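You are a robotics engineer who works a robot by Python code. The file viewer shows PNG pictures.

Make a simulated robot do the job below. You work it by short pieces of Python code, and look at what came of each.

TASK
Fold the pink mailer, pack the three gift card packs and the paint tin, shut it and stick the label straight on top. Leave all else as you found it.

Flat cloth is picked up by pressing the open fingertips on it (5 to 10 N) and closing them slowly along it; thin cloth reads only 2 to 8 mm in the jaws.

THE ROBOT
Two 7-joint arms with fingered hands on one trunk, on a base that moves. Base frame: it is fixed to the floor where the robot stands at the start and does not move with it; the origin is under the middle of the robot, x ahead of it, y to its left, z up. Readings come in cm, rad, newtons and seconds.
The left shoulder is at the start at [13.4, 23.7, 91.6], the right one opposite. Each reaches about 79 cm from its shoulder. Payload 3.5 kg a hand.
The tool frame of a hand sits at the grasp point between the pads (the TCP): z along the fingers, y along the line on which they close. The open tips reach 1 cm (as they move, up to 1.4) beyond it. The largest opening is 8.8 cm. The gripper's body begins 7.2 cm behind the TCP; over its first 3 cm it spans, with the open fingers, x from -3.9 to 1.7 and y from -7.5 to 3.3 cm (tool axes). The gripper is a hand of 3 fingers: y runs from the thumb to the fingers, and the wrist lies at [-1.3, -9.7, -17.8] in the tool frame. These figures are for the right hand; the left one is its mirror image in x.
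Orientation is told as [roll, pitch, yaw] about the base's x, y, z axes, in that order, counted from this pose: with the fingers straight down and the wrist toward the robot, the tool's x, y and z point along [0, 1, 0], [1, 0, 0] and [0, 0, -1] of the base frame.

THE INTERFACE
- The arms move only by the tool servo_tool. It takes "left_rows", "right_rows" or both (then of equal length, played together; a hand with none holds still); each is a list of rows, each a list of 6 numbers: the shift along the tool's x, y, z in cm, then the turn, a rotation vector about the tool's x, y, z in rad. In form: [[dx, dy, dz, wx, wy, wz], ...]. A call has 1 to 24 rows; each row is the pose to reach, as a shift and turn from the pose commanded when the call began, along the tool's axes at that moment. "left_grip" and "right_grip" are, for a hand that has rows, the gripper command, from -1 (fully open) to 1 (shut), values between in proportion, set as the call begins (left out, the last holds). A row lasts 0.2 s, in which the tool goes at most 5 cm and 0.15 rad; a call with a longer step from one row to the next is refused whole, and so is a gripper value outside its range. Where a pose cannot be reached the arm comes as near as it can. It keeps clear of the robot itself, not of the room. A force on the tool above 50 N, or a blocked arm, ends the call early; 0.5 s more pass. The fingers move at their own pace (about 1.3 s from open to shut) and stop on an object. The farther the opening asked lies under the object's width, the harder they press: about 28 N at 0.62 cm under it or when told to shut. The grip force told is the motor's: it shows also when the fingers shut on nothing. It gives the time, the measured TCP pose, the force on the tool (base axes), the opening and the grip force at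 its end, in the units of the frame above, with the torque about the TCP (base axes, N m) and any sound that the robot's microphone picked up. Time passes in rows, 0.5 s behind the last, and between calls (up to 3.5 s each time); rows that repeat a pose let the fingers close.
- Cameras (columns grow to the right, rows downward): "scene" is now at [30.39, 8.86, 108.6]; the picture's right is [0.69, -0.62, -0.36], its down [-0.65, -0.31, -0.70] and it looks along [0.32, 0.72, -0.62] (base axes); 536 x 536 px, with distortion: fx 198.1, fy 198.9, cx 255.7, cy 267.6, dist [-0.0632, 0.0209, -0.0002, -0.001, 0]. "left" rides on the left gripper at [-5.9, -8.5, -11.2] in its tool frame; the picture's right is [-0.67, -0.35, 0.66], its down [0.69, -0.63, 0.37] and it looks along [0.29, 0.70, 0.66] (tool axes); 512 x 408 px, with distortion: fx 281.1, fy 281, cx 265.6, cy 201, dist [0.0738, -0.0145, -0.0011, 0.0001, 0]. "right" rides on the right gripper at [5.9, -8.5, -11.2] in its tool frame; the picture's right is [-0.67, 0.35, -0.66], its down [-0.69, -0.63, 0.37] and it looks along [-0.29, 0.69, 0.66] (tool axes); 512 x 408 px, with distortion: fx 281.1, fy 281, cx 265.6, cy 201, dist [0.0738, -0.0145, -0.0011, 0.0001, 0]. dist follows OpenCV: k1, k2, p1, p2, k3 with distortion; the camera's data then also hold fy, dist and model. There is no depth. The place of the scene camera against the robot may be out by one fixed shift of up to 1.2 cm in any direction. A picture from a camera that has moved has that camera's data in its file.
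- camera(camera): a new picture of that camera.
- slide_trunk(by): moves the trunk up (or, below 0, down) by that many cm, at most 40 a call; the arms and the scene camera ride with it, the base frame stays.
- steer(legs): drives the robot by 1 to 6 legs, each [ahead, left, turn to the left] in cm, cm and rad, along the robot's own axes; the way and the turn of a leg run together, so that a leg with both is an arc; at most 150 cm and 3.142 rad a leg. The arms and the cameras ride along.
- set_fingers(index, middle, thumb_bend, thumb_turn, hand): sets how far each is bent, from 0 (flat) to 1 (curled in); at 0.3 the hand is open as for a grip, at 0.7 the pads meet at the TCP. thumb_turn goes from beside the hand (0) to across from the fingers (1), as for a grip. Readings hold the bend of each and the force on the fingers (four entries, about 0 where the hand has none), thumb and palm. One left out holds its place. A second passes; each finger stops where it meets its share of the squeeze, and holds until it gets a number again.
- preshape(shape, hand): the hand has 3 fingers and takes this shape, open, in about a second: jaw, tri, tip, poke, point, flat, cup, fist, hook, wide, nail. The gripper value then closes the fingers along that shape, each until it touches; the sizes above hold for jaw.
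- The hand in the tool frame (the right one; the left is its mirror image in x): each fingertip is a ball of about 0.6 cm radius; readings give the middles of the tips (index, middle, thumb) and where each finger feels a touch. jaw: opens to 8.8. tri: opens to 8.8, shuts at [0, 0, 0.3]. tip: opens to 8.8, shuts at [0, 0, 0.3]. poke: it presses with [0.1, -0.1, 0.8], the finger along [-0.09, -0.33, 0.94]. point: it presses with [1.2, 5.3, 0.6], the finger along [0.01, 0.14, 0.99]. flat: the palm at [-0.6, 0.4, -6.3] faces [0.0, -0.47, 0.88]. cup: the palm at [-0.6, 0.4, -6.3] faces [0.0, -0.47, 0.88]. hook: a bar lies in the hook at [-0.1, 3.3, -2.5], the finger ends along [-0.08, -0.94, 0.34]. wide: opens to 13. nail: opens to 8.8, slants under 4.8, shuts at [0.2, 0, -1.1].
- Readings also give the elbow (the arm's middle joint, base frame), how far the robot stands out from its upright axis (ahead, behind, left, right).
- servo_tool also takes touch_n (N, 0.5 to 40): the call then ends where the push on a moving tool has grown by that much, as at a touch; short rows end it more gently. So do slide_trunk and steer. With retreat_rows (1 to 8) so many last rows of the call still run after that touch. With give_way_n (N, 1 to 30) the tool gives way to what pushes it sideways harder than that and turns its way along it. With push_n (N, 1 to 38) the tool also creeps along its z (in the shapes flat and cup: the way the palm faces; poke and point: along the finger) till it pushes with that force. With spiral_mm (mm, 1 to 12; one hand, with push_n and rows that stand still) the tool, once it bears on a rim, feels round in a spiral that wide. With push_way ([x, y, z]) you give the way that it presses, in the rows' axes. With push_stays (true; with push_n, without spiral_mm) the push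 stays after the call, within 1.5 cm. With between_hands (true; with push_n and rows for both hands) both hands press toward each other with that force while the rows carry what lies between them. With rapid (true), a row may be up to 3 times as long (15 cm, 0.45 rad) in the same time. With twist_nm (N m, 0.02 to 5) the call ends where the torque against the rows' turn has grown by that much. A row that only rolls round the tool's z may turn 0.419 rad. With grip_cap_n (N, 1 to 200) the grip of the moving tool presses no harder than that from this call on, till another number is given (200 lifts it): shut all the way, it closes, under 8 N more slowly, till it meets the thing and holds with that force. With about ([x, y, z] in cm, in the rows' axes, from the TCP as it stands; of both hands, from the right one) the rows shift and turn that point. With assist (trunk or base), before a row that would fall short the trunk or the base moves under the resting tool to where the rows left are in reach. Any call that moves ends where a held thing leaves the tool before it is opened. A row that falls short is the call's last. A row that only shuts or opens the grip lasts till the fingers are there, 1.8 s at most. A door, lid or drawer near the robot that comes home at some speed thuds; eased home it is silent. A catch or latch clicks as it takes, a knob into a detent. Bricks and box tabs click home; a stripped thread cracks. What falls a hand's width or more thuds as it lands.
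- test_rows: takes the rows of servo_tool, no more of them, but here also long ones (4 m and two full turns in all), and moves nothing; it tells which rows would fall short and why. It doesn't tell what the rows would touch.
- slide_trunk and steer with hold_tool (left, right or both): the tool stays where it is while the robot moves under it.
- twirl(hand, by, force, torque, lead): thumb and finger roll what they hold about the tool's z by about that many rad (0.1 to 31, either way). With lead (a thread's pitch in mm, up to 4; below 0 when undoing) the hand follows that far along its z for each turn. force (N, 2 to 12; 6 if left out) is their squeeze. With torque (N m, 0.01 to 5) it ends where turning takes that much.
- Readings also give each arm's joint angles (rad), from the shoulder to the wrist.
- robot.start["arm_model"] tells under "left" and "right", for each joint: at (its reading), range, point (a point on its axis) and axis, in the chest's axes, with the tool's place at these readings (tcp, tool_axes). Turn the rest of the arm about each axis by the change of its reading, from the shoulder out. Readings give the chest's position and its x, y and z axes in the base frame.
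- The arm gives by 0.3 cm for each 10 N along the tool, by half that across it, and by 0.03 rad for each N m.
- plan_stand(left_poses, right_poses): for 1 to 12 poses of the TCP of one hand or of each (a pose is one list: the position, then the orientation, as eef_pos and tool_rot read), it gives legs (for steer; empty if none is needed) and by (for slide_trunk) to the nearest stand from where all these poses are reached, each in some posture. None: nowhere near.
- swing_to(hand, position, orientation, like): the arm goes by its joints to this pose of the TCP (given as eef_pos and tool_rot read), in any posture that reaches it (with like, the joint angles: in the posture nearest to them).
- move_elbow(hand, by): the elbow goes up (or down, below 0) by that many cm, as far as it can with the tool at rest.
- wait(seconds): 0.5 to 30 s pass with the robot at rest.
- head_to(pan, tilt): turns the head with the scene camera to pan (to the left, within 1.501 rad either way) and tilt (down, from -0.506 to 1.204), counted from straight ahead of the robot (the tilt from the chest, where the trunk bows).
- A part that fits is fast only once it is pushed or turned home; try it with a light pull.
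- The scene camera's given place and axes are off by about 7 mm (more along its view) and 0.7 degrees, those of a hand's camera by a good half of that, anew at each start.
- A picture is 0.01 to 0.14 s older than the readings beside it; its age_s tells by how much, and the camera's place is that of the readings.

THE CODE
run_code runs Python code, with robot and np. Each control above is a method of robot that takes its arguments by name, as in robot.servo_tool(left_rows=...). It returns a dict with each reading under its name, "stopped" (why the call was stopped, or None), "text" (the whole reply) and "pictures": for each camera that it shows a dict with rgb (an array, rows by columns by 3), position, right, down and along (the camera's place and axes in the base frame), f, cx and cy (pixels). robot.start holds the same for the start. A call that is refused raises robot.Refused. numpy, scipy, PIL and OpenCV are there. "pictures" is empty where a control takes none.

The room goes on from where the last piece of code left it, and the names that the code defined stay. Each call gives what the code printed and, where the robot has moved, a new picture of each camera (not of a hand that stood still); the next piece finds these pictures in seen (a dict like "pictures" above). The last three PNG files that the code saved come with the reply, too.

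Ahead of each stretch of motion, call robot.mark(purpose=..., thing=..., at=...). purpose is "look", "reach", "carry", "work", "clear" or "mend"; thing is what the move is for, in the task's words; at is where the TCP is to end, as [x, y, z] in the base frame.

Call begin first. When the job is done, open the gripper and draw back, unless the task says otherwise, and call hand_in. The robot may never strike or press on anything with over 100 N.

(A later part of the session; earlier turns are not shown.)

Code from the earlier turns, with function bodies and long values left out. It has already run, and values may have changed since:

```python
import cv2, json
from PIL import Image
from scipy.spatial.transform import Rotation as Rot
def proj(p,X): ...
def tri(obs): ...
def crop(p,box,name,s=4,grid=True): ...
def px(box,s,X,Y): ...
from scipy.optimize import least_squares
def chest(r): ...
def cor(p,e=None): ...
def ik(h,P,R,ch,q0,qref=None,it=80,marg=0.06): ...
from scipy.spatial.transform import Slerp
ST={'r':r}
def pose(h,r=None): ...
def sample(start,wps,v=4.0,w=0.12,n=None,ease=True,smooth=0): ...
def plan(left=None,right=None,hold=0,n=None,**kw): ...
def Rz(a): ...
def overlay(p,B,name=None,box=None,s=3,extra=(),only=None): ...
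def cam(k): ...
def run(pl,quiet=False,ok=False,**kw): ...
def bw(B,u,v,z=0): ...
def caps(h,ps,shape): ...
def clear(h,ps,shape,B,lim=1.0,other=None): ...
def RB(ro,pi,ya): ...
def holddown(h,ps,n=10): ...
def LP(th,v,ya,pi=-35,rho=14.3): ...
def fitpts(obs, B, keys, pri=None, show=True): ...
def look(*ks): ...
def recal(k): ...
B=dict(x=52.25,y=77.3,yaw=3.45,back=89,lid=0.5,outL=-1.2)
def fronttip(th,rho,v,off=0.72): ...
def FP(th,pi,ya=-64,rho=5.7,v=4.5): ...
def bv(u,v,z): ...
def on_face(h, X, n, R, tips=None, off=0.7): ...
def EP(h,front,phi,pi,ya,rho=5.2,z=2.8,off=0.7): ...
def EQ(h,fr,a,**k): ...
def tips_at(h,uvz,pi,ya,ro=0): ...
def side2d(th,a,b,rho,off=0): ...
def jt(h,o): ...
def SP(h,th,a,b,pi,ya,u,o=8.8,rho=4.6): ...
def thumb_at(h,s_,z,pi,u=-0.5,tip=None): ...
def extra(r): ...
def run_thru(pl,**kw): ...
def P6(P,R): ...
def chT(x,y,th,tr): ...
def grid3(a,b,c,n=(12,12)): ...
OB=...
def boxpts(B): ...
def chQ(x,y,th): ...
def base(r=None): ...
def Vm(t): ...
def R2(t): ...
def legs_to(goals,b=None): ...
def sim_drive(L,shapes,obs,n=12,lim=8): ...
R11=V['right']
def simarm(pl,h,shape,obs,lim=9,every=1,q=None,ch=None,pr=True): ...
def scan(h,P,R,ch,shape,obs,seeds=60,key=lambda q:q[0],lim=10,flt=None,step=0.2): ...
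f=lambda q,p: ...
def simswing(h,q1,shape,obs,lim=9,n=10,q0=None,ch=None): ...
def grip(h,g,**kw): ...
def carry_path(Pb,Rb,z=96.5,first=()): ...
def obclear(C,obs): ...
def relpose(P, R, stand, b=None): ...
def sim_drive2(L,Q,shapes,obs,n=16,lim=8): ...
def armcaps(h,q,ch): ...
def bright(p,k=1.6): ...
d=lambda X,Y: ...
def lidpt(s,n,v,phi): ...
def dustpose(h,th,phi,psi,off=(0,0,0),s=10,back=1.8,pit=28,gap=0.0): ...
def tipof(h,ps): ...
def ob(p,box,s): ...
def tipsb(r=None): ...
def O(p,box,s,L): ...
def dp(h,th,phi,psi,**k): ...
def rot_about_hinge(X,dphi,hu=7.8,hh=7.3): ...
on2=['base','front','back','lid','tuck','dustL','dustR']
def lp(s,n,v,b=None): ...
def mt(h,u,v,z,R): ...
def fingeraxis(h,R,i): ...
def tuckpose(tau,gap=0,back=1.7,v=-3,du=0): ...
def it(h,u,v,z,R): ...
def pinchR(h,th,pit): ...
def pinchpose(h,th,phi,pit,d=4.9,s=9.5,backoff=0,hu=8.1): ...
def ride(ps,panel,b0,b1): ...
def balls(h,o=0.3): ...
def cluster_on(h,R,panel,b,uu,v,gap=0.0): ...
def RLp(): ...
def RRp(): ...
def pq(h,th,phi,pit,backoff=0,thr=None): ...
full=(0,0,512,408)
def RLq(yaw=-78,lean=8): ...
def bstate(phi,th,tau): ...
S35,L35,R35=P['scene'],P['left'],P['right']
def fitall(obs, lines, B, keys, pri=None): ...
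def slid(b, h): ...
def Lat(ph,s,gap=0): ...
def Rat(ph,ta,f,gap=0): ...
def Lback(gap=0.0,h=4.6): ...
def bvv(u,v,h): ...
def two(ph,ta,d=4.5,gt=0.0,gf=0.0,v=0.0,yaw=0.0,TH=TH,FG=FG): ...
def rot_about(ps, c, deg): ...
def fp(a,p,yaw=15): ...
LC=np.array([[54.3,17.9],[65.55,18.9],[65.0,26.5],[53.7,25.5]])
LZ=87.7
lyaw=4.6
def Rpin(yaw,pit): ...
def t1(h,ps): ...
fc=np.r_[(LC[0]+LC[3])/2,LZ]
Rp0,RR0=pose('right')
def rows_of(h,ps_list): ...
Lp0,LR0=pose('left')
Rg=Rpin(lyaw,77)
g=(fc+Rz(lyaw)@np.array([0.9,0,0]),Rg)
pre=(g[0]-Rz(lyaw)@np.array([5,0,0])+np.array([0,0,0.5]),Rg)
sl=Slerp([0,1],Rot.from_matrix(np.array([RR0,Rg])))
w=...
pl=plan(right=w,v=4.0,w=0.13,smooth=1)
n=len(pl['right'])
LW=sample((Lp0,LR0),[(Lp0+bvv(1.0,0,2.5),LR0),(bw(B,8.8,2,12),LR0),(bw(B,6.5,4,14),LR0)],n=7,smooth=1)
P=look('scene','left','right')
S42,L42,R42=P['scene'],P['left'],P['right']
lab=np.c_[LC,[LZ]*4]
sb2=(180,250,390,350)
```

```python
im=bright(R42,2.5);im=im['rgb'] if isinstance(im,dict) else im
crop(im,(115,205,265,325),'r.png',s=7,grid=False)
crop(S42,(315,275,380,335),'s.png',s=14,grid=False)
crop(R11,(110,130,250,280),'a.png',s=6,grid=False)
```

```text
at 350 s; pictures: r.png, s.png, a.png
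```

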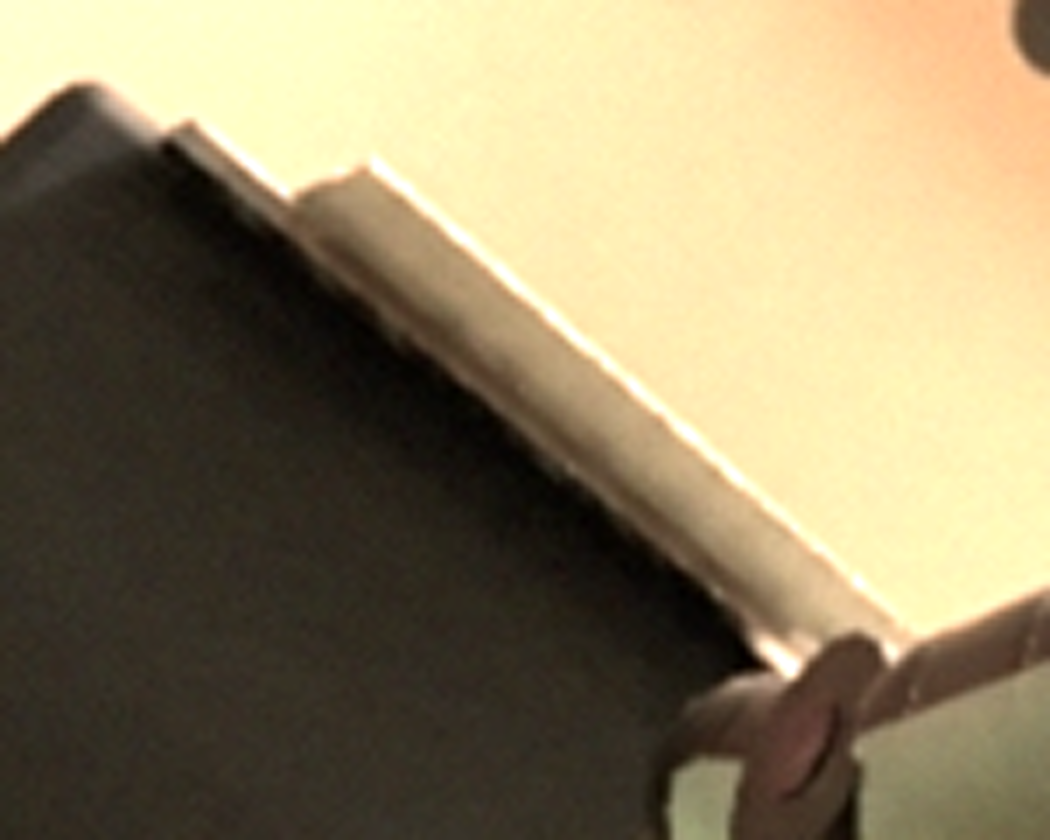

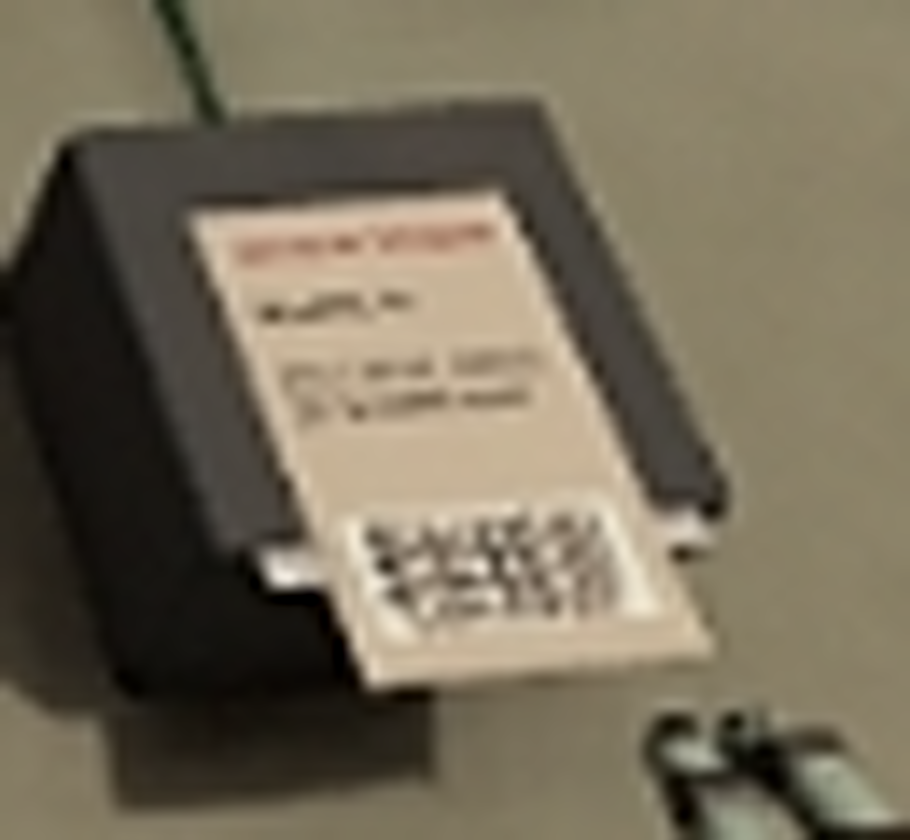

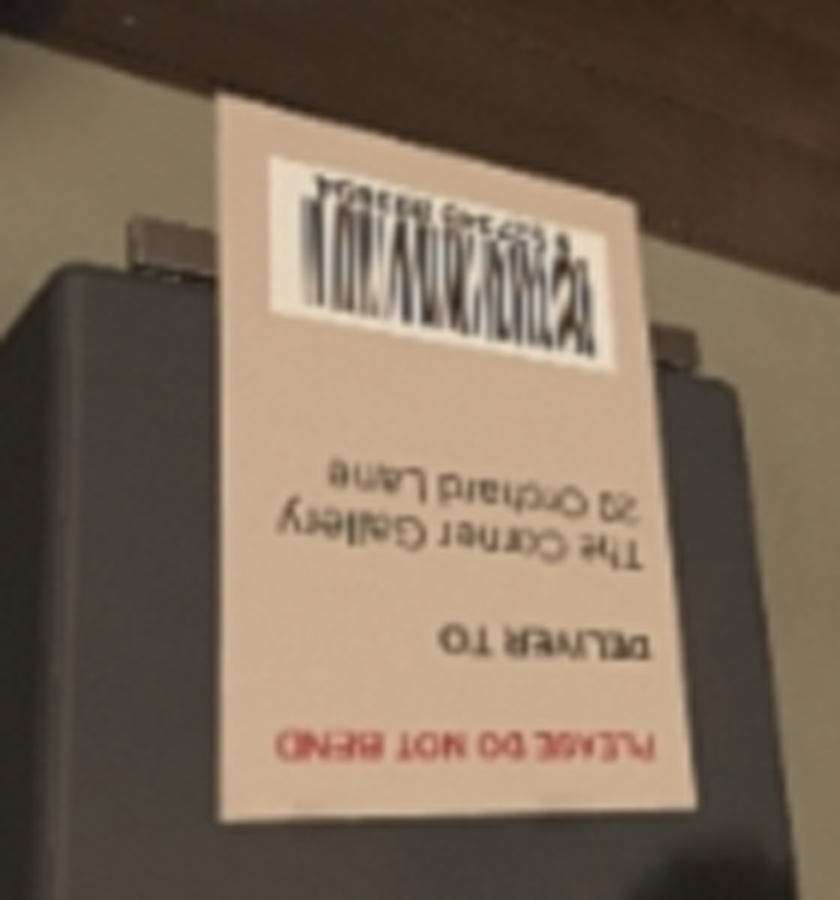

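```python
bR=(115,205,265,325);bS=(315,275,380,335);bA=(110,130,250,280)
cR,cS,cA,cL=cor(R42),cor(S42),cor(R11),cor(L35)
pts={'FL':[(cR,px(bR,7,370,162)),(cS,px(bS,14,370,690)),(cA,px(bA,6,637,203)),(cL,px(full,2,549,74))],
'FR':[(cS,px(bS,14,716,652)),(cA,px(bA,6,217,90)),(cL,px(full,2,510,49))],
'BL':[(cS,px(bS,14,190,212)),(cA,px(bA,6,697,808)),(cL,px(full,2,426,200))],
'BR':[(cS,px(bS,14,500,190)),(cA,px(bA,6,220,822)),(cL,px(full,2,402,162))],
'barL':[(cR,px(bR,7,190,120)),(cS,px(bS,14,272,590)),(cA,px(bA,6,697,330))]}
Q={}
for k,v in pts.items():
    X,e=tri(v);Q[k]=X;print(k,np.round(X,2),e)
X,e=tri(pts['FL'][:2]);print('FL by R42+S42',np.round(X,2),e)
print('len',np.linalg.norm(Q['FL']-Q['BL']),np.linalg.norm(Q['FR']-Q['BR']),'wid',np.linalg.norm(Q['FL']-Q['FR']),np.linalg.norm(Q['BL']-Q['BR']))
d=(Q['BL']+Q['BR']-Q['FL']-Q['FR']);print('yaw',np.degrees(np.arctan2(d[1],d[0])))
d=(Q['BL']+Q['FL']-Q['BR']-Q['FR']);print('yaw',np.degrees(np.arctan2(-d[0],d[1])))
Rp0,RR0=pose('right')
for nm,i in (('idx',0),('mid',1),('thumb',2)):
    X=Rp0+RR0@np.array(ST['r']['right_fingertips'][i]);print(nm,np.round(X,2),np.round((proj(cR,X)[0]+.5)*2),np.round((proj(cS,X)[0]-np.array(sb2[:2])+.5)*5))
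```

```text
FL [53.88 25.5  87.45] [array([ 1. , -0.4]), array([-0.7, -0.9]), array([-1.6,  0. ]), array([ 1.5, -1.4])]
FR [54.52 17.89 87.4 ] [array([-0.7, -0.5]), array([-1.8,  0.9]), array([ 0.8, -2.1])]
BL [65.32 26.53 87.48] [array([-0.5, -0.2]), array([-1. ,  0.4]), array([ 0.3, -1.1])]
BR [65.99 18.94 87.37] [array([-0.5, -0.2]), array([-1.3,  1. ]), array([ 0.5, -1.2])]
barL [56.02 26.93 87.29] [array([ 0.6, -0.7]), array([-0.6, -0.3]), array([-1.3, -0.8])]
FL by R42+S42 [53.64 25.44 87.37] [array([1.8, 0.5]), array([-0.4,  0. ])]
len 11.487174887190044 11.517725869074505 wid 7.642375035219091 7.623605782833112
yaw 5.1796657345476005
yaw 4.880698542507314
idx [50.82 22.02 91.51] [532. 415.] [910. 388.]
mid [50.85 20.59 91.61] [564. 442.] [937. 386.]
thumb [49.11 21.39 84.58] [440. 628.] [878. 466.]
at 350 s; pictures: none, as the robot has not moved
```

```python
lyaw=5.0;fc=np.array([54.15,21.7,87.43])
Rg=Rpin(lyaw,77);g=(fc+Rz(lyaw)@np.array([0.8,0,0.07]),Rg)
pl=plan(right=[(g[0]-Rz(lyaw)@np.array([2,0,0]),Rg),g],v=1.6,w=0.1,smooth=1)
print(len(pl['right']),robot.test_rows(right_rows=rows_of('right',pl['right']))['text'].split('\n')[0][:250])
robot.mark(purpose='reach',thing='label',at=[float(x) for x in g[0]])
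r=run_thru(pl,right_grip=0.4)
Rp0,RR0=pose('right')
print('miss',np.round(Rp0-g[0],2))
R43=cam('right')
lab=np.array([Q['FR'],Q['BR'],Q['BL'],Q['FL']])
overlay(R43,B,'r.png',s=2,only=on2,extra=[lab])
if np.linalg.norm(Rp0-g[0])<0.4 and max(r['right_finger forces'])<0.5:
    r=grip('right',1.0,grip_cap_n=11)
P=look('scene','right')
S44,R44=P['scene'],P['right']
overlay(R44,B,'r2.png',s=2,only=on2,extra=[lab])
crop(S44,bS,'s.png',s=14,grid=False)
```

```text
5 right hand would fall short: row 3, 4, 5 (row 3: joint 7 at its end (1 is at the shoulder); short by 0.7 cm and 0.017 rad; another posture of the arm reaches the last pose; with assist the robot looks for a place from which the rows are in reach)
  > ['right hand out of reach, approached as far as the arm can: row 3 (row 3: joint 7 at its end (1 is at the shoulder); short by 1.2 cm and 0.017 rad)']
t 351.6 stopped None
right pos [51.86, 21.32, 87.79] rot [-0.015, -1.336, 0.095] F [0.2, -0.5, -0.1] open 2.76 gf 0.1 ff [0.0, 0.0, 0.0, 0.1, 0.0, 0.0]
   q [-0.201, 0.934, -0.819, 1.789, -1.597, -1.487, 3.005] elbow [16.59, 4.65, 102.32] tips [[0.49, 1.68, 0.29], [-1.01, 1.89, 0.25], [0.03, -1.97, 0.21]] T [-0.01, -0.01, -0.03]
  | right hand out of reach, approached as far as the arm can: row 3 (row 3: joint 7 at its end (1 is at the shoulder); short by 1.2 cm and 0.017 rad) | right joints allow a turn about the tool's z of: [0.0, -1.92]
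miss [-3.09 -0.45  0.29]
at 352 s; pictures: scene, right, r.png, r2.png, s.png
```

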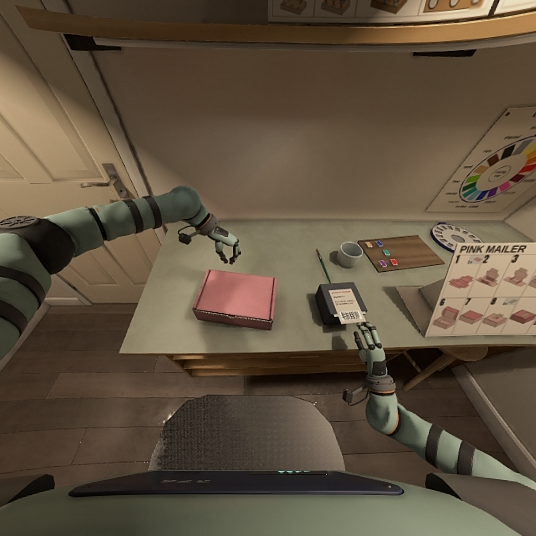

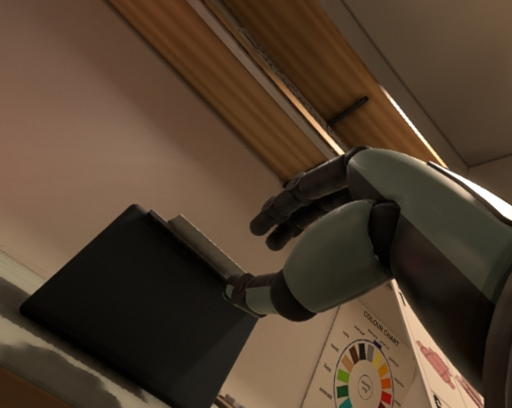

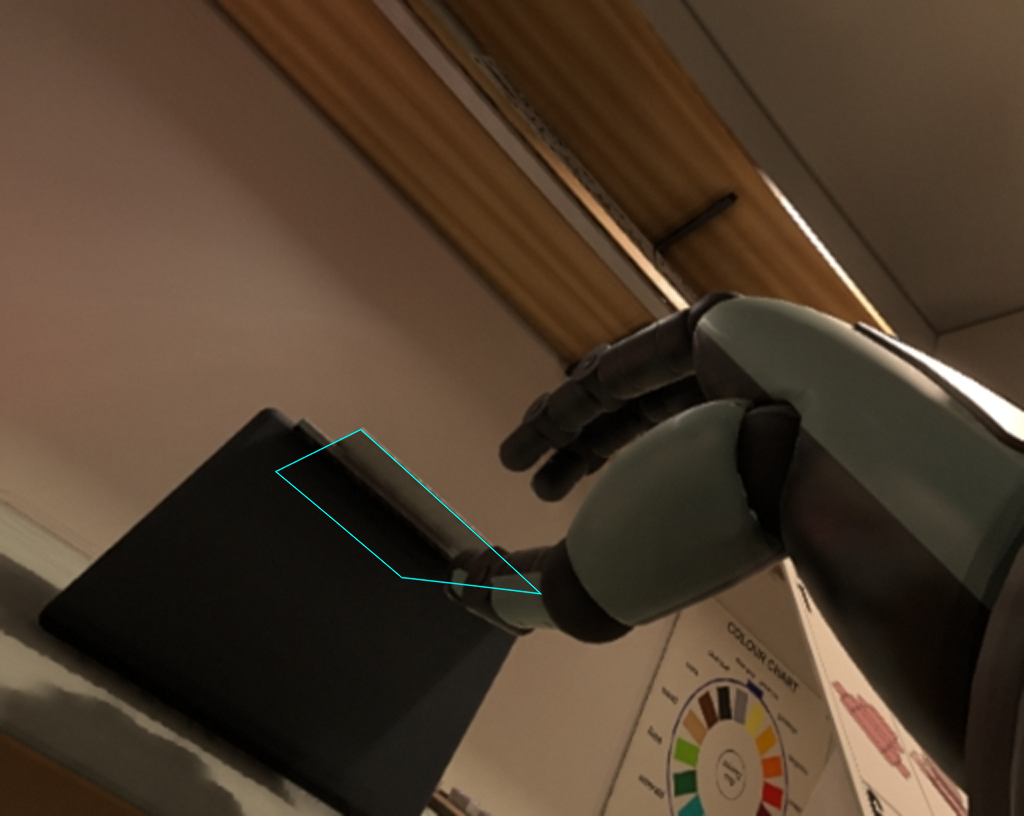

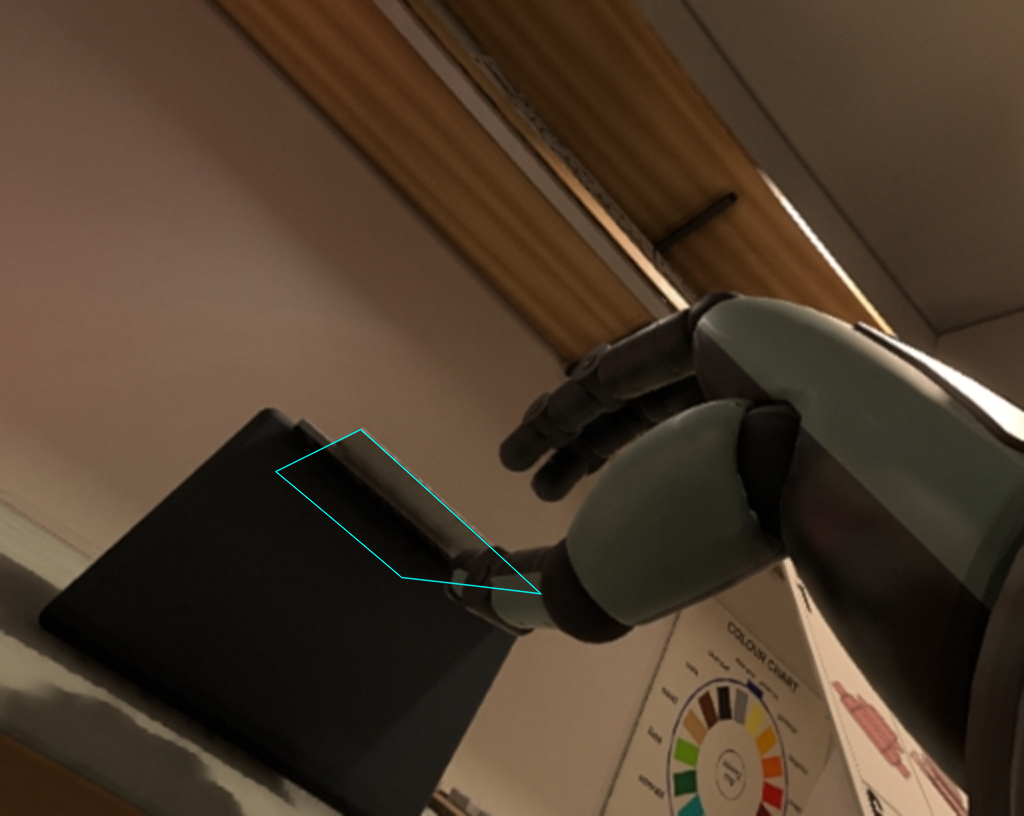

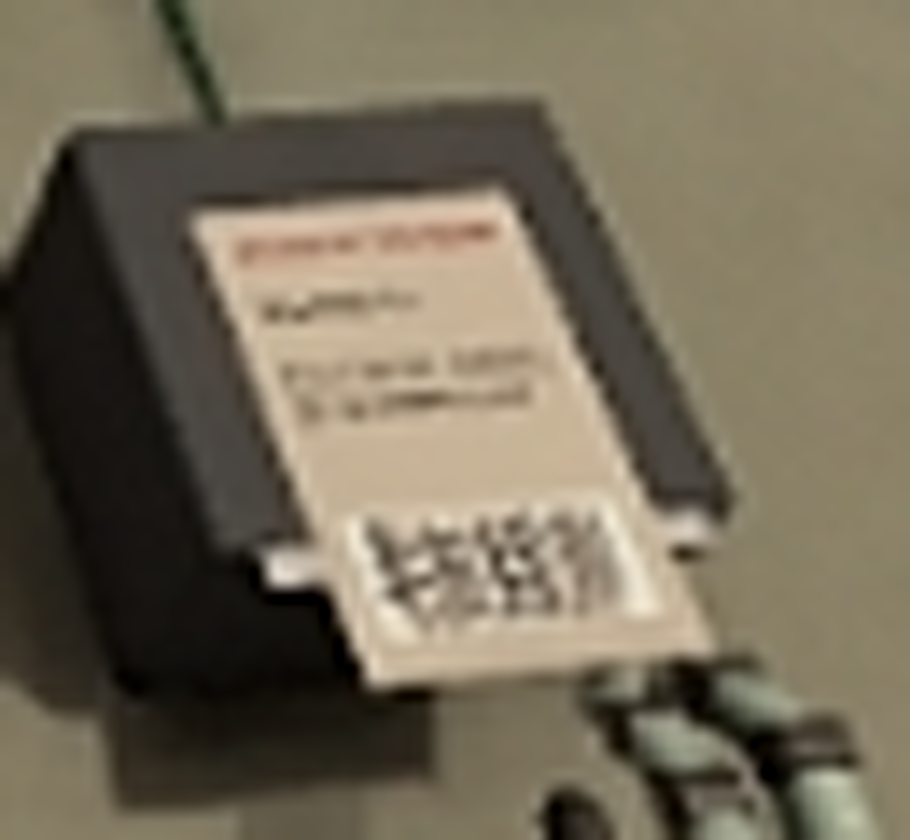

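```python
q0=np.array(ST['r']['right_joint angles']);ch=chest(ST['r'])
for off,pit in ((0,77),(0,72),(0,68),(-8,77),(-8,73),(-14,77),(-14,74)):
    R=Rpin(lyaw+off,pit);gg=(g[0],R)
    pl=plan(right=[(g[0]-Rz(lyaw)@np.array([1.8,0,0]),R),gg],v=1.5,w=0.09)
    up=[(g[0]+np.array([-0.3,0,1.2]),R),(g[0]+np.array([-1,0.5,3]),R),(g[0]+np.array([-1,2,5.5]),R)]
    t=robot.test_rows(right_rows=rows_of('right',pl['right']+up))['text'].split('\n')[0][:120]
    q,ep,er,p=ik('right',gg[0],R,ch,q0,marg=-0.3)
    print(off,pit,len(pl['right']),np.round(q,2),np.round(p[3]),t)
```

```text
0 77 3 [-0.11  0.89 -0.83  1.72 -1.59 -1.43  3.  ] [ 19.   5. 101.] every row is in reach
0 72 3 [-0.12  0.94 -0.83  1.81 -1.53 -1.34  2.9 ] [ 18.   4. 102.] every row is in reach
0 68 3 [-0.13  0.98 -0.82  1.87 -1.48 -1.27  2.82] [ 18.   3. 103.] every row is in reach
-8 77 3 [-0.14  0.81 -0.79  1.75 -1.52 -1.46  2.86] [18.  7. 99.] every row is in reach
-8 73 3 [-0.15  0.85 -0.79  1.81 -1.47 -1.39  2.78] [ 17.   6. 100.] every row is in reach
-14 77 5 [-0.15  0.75 -0.76  1.76 -1.48 -1.49  2.77] [17.  8. 98.] every row is in reach
-14 74 5 [-0.17  0.77 -0.76  1.81 -1.44 -1.44  2.71] [17.  8. 98.] every row is in reach
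at 352 s; pictures: scene
```

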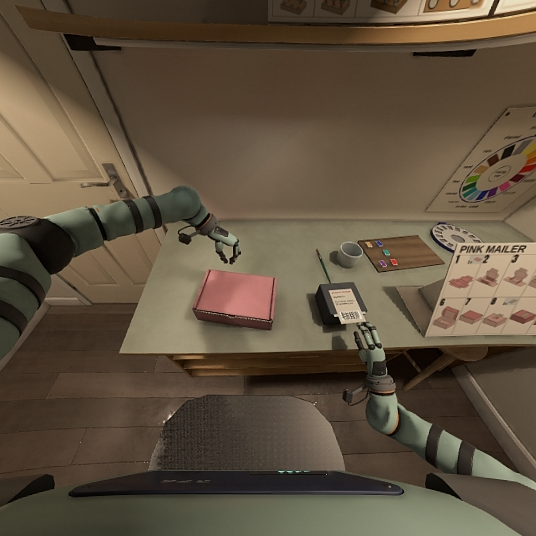

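```python
Rg=Rpin(lyaw,71);g=(fc+Rz(lyaw)@np.array([0.8,0,0.1]),Rg)
pl=plan(right=[(g[0]-Rz(lyaw)@np.array([1.8,0,0]),Rg),g],v=1.2,w=0.07)
t=robot.test_rows(right_rows=rows_of('right',pl['right']))['text'].split('\n')[0][:250];print(len(pl['right']),t)
assert 'every row' in t
robot.mark(purpose='reach',thing='label',at=[float(x) for x in g[0]])
r=run_thru(pl)
Rp0,RR0=pose('right')
print('miss',np.round(Rp0-g[0],2))
R43=cam('right')
overlay(R43,B,'r.png',s=2,only=on2,extra=[lab])
if np.linalg.norm(Rp0-g[0])<0.4 and max(r['right_finger forces'])<0.5:
    r=grip('right',1.0,grip_cap_n=9)
P=look('scene','right')
S44,R44=P['scene'],P['right']
overlay(R44,B,'r2.png',s=2,only=on2,extra=[lab])
crop(S44,bS,'s.png',s=14,grid=False)
```

```text
3 every row is in reach
t 353.4 stopped None
right pos [55.12, 21.62, 87.44] rot [0.009, -1.242, 0.078] F [-0.2, -0.5, 0.4] open 2.37 gf 0.0 ff [0.1, 0.0, 0.0, 0.1, 0.0, 0.0]
   q [-0.136, 0.956, -0.82, 1.822, -1.524, -1.33, 2.894] elbow [18.2, 4.07, 102.1] tips [[0.57, 1.8, 0.38], [-0.91, 1.99, 0.46], [0.03, -1.9, 0.26]] T [0.02, -0.01, 0.01]
  | right joints allow a turn about the tool's z of: [0.349, -1.92]
miss [ 0.17 -0.15 -0.09]
t 354.8 stopped None
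right pos [55.06, 21.68, 87.65] rot [0.008, -1.242, 0.08] F [-0.1, 0.9, 3.7] open 0.03 gf 8.6 ff [2.3, 2.1, 0.0, 0.0, 0.6, 0.0]
   q [-0.134, 0.956, -0.82, 1.822, -1.524, -1.332, 2.892] elbow [18.2, 4.07, 102.1] tips [[0.54, 0.58, 0.41], [-0.92, 0.57, 0.38], [0.04, -0.54, 0.3]] T [-0.01, 0.04, -0.01]
  | right joints allow a turn about the tool's z of: [0.349, -1.92]
at 355 s; pictures: scene, right, r.png, r2.png, s.png
```

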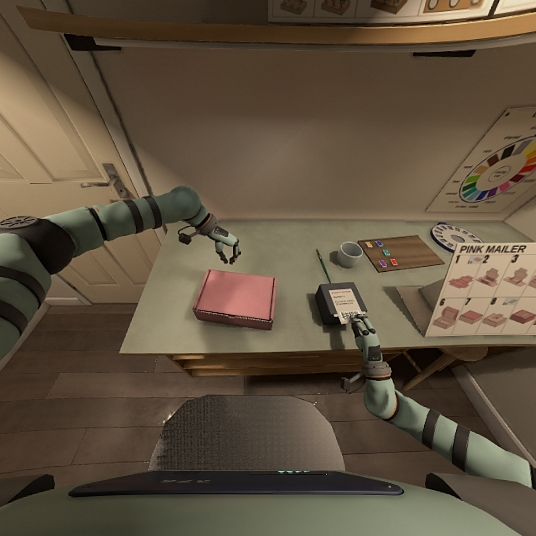

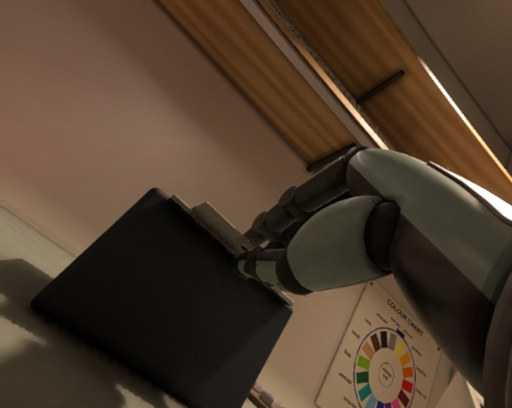

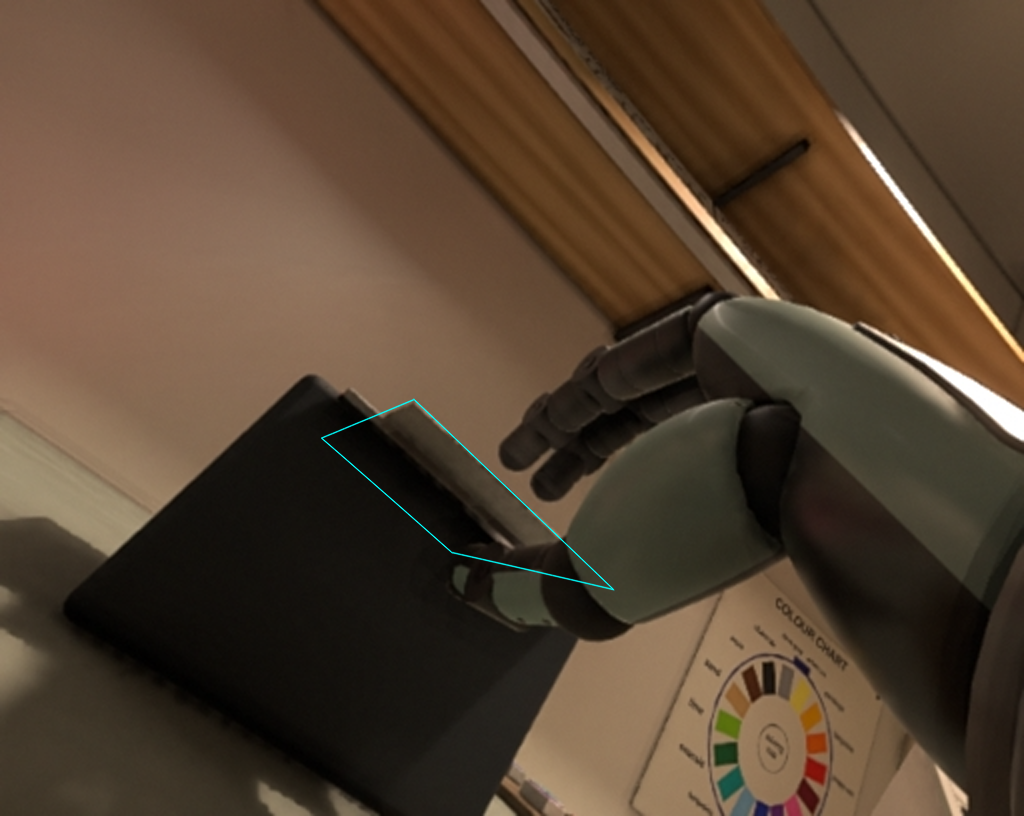

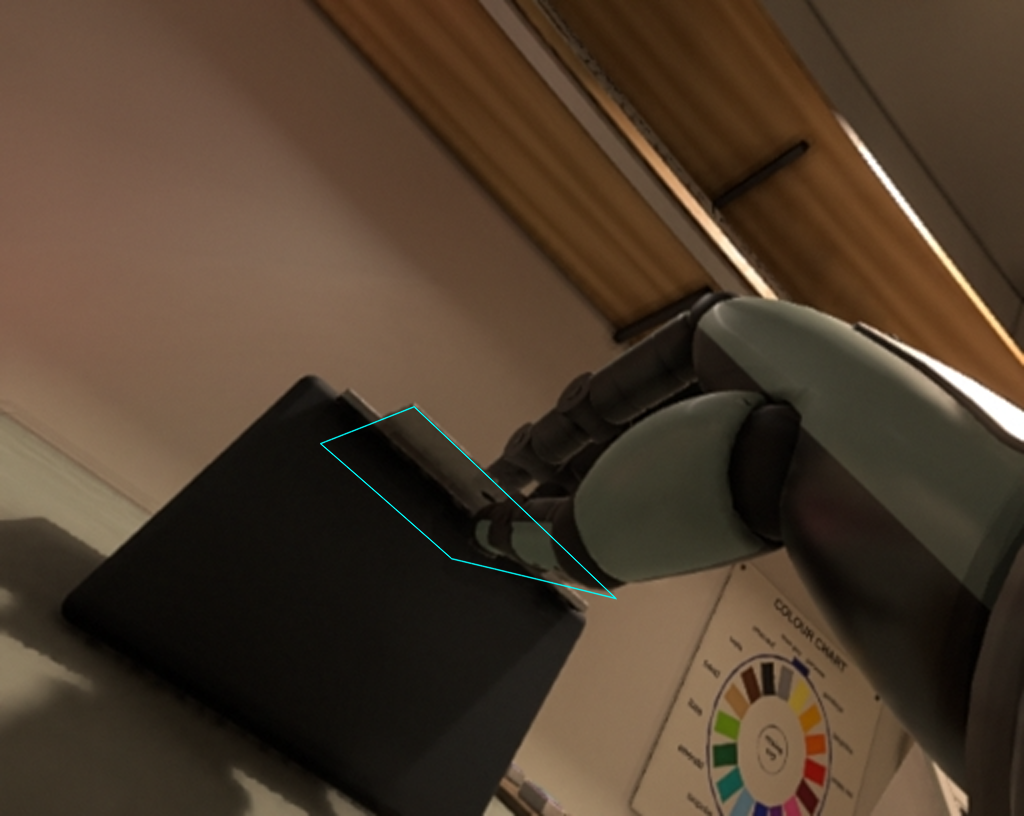

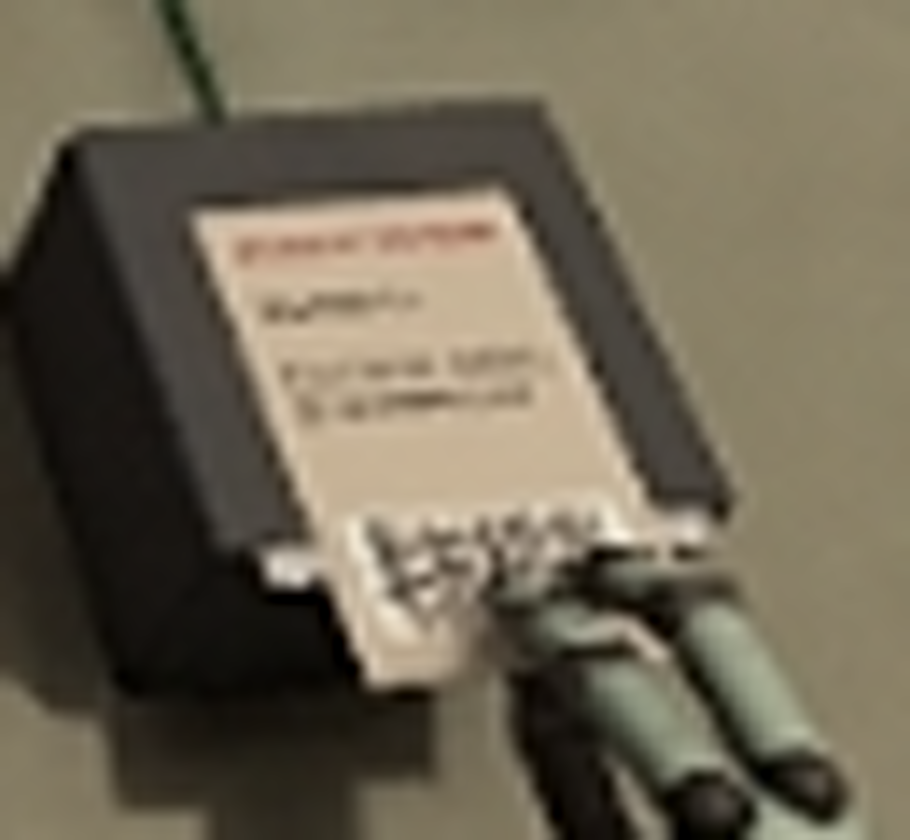

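```python
Rp0,RR0=pose('right')
offs=[(-0.05,0,0.35),(-0.3,0,0.9),(-0.7,0,1.7),(-1.1,0.1,2.8),(-1.4,0.4,4.2),(-1.5,1.0,5.8),(-1.4,1.8,7.0)]
RW=[(Rp0+Rz(lyaw)@np.array(o),RR0) for o in offs]
t=robot.test_rows(right_rows=rows_of('right',RW))['text'].split('\n')[0][:250];print(t)
assert 'every row' in t
robot.mark(purpose='carry',thing='label',at=[float(x) for x in RW[-1][0]])
r=run({'right':RW},ok=True)
P=look('scene','right','left')
S45,R45,L45=P['scene'],P['right'],P['left']
Image.fromarray(cv2.resize(R45['rgb'],None,fx=2,fy=2,interpolation=cv2.INTER_CUBIC)).save('r.png')
bS2=(310,270,400,350)
crop(S45,bS2,'s.png',s=11,grid=False)
crop(L45,(200,0,360,120),'l.png',s=6,grid=False)
```

```text
every row is in reach
t 356.6 stopped None
right pos [53.36, 23.3, 94.41] rot [0.007, -1.24, 0.081] F [-0.1, -0.1, 0.6] open 0.03 gf 9.1 ff [5.0, 2.4, 0.0, 0.0, 7.3, 0.1]
   q [-0.225, 1.07, -0.752, 2.136, -1.417, -1.274, 2.67] elbow [16.62, 2.34, 105.47] tips [[0.51, 0.32, 0.38], [-0.93, 0.41, 0.33], [-0.02, -0.51, 0.17]] T [-0.02, 0.0, 0.01]
  | right joints allow a turn about the tool's z of: [2.094, -1.745]
   miss right [-0.148 -0.051 -0.24 ] 0.1
at 357 s; pictures: scene, right, r.png, s.png, l.png
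```

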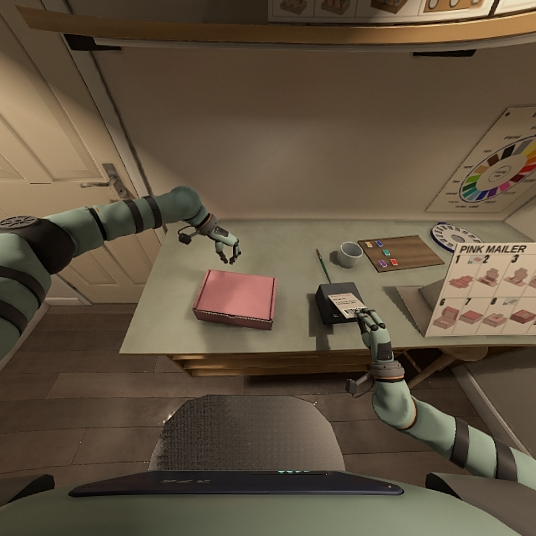

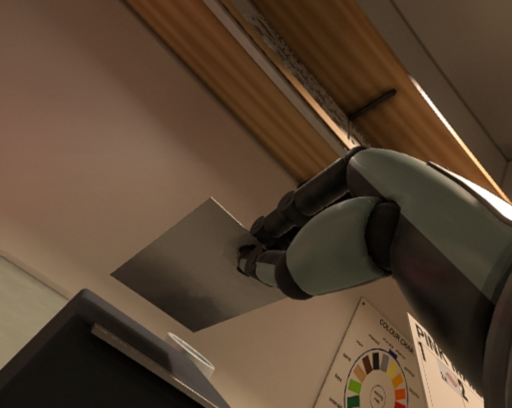

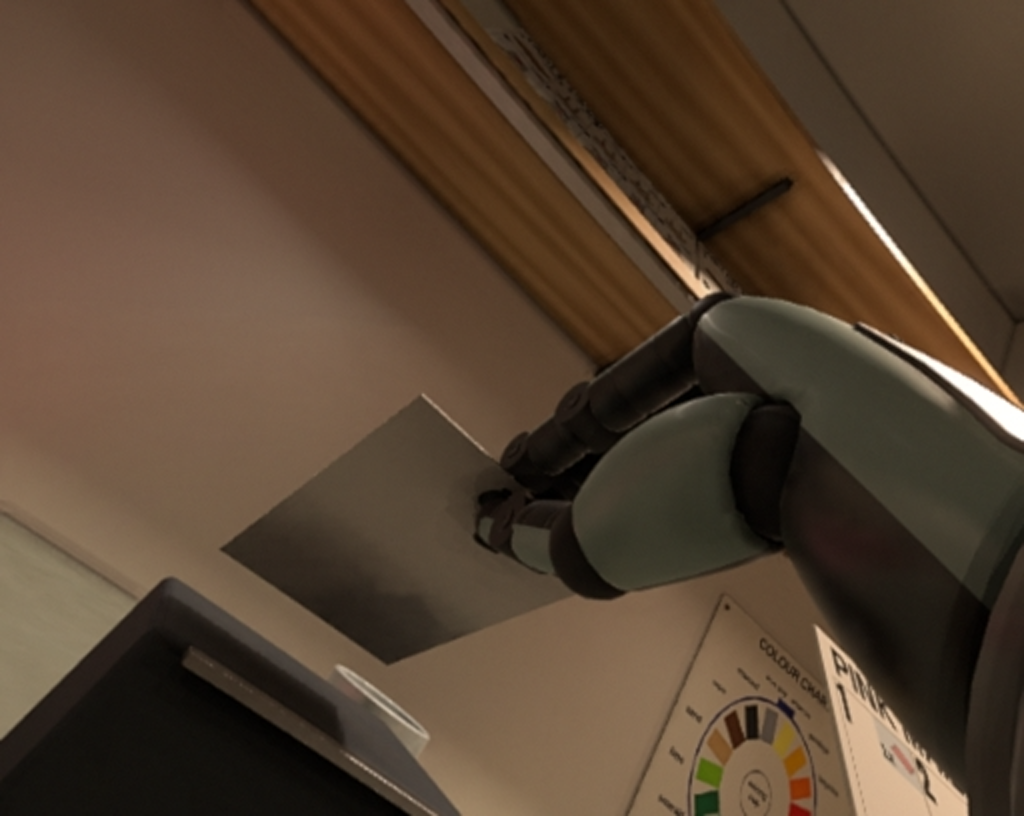

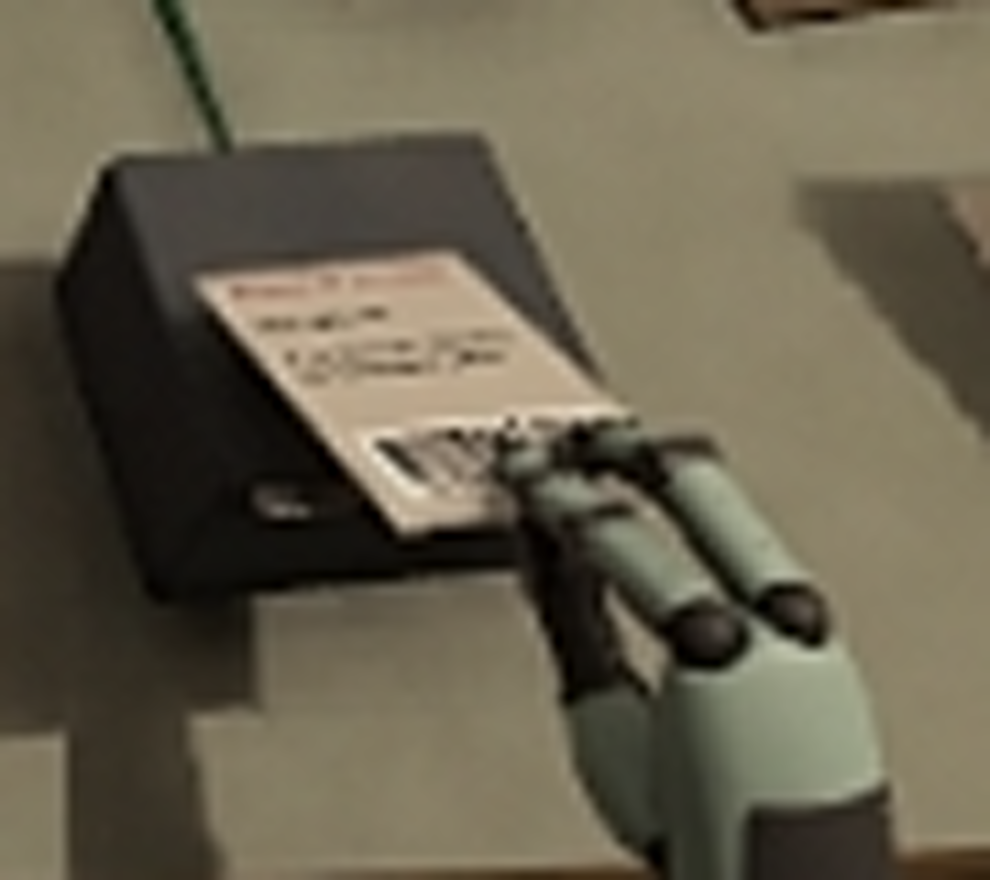

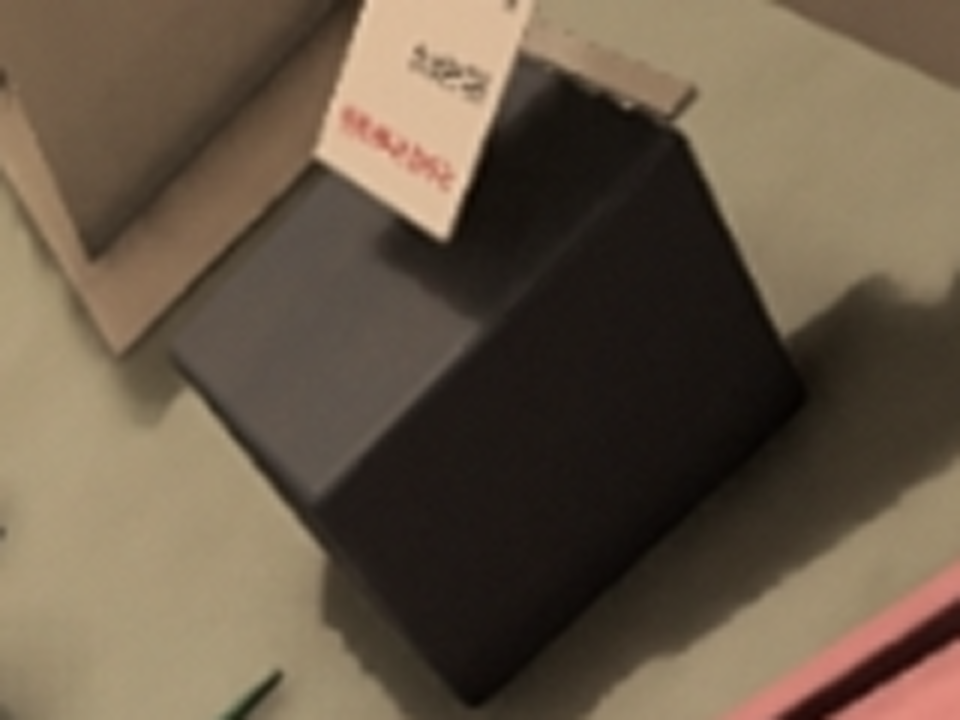

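```python
LL,LWd=11.45,7.62
LM={'FL':(-LL/2,LWd/2,0),'FR':(-LL/2,-LWd/2,0),'BL':(LL/2,LWd/2,0),'BR':(LL/2,-LWd/2,0)}
def fitlab(obs,x0,lines=()):
    def res(x):
        R=Rot.from_euler('ZYX',x[3:],degrees=True).as_matrix();out=[]
        for p,uv,k in obs: out+=list((proj(cor(p),x[:3]+R@np.array(LM[k]))[0]-uv)/(0.6 if p['cam']=='scene' else 1.2))
        for p,uv,(k1,k2) in lines:
            U=proj(cor(p),x[:3]+(np.array(LM[k1])+np.linspace(0,1,40)[:,None]*(np.array(LM[k2])-np.array(LM[k1])))@R.T)
            i=min(int(np.argmin(np.linalg.norm(U-uv,axis=1))),len(U)-2);d=U[i+1]-U[i];d/=np.linalg.norm(d)
            out.append((d[0]*(uv[1]-U[i][1])-d[1]*(uv[0]-U[i][0]))/(0.6 if p['cam']=='scene' else 1.2))
        return np.array(out)
    s=least_squares(res,np.array(x0,float));print('label',np.round(s.x,2),'resid',np.round(s.fun,1))
    return s.x[:3],Rot.from_euler('ZYX',s.x[3:],degrees=True).as_matrix()
bL=(200,0,360,120)
obs=[(R45,px(full,2,423,395),'FL'),(R45,px(full,2,220,549),'BL'),(R45,px(full,2,389,664),'BR'),(S45,px(bS2,11,192,277),'BL'),(S45,px(bS2,11,455,250),'BR'),(S45,px(bS2,11,400,535),'FL'),(L45,px(bL,6,446,241),'BL'),(L45,px(bL,6,313,157),'BR')]
lines=[(R45,px(full,2,570,596),('BR','FR')),(R45,px(full,2,495,460),('FL','FR')),(S45,px(bS2,11,620,400),('BR','FR'))]
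Pl,Rl=fitlab(obs,[58,23.6,92,5,22,0],lines)
Rp0,RR0=pose('right')
LT=(RR0.T@(Pl-Rp0),RR0.T@Rl);print(np.round(LT[0],2),np.round(LT[1],3))
print({k:np.round(Pl+Rl@np.array(v),2).tolist() for k,v in LM.items()})
crop(S45,(185,260,290,340),'s.png',s=10,grid=False)
Image.fromarray(cv2.resize(L45['rgb'],None,fx=2,fy=2,interpolation=cv2.INTER_CUBIC)).save('l.png')
```

```text
label [57.62 23.78 91.99  5.25 28.25 -1.75] resid [ 0.1  0.5  0.   0.3 -0.3 -0.1 -0.1 -0.  -0.7 -0.4 -0.3 -1.8  0.5 -1.2  0.5 -1.7  0.1 -0.4 -0.5]
[ 0.1  -0.9   4.84] [[ 0.002  0.999  0.034]
 [-0.162 -0.034  0.986]
 [ 0.987 -0.008  0.161]]
{'FL': [52.2, 27.11, 94.6], 'FR': [53.0, 19.53, 94.8], 'BL': [62.24, 28.03, 89.18], 'BR': [63.05, 20.45, 89.38]}
at 357 s; pictures: s.png, l.png
```

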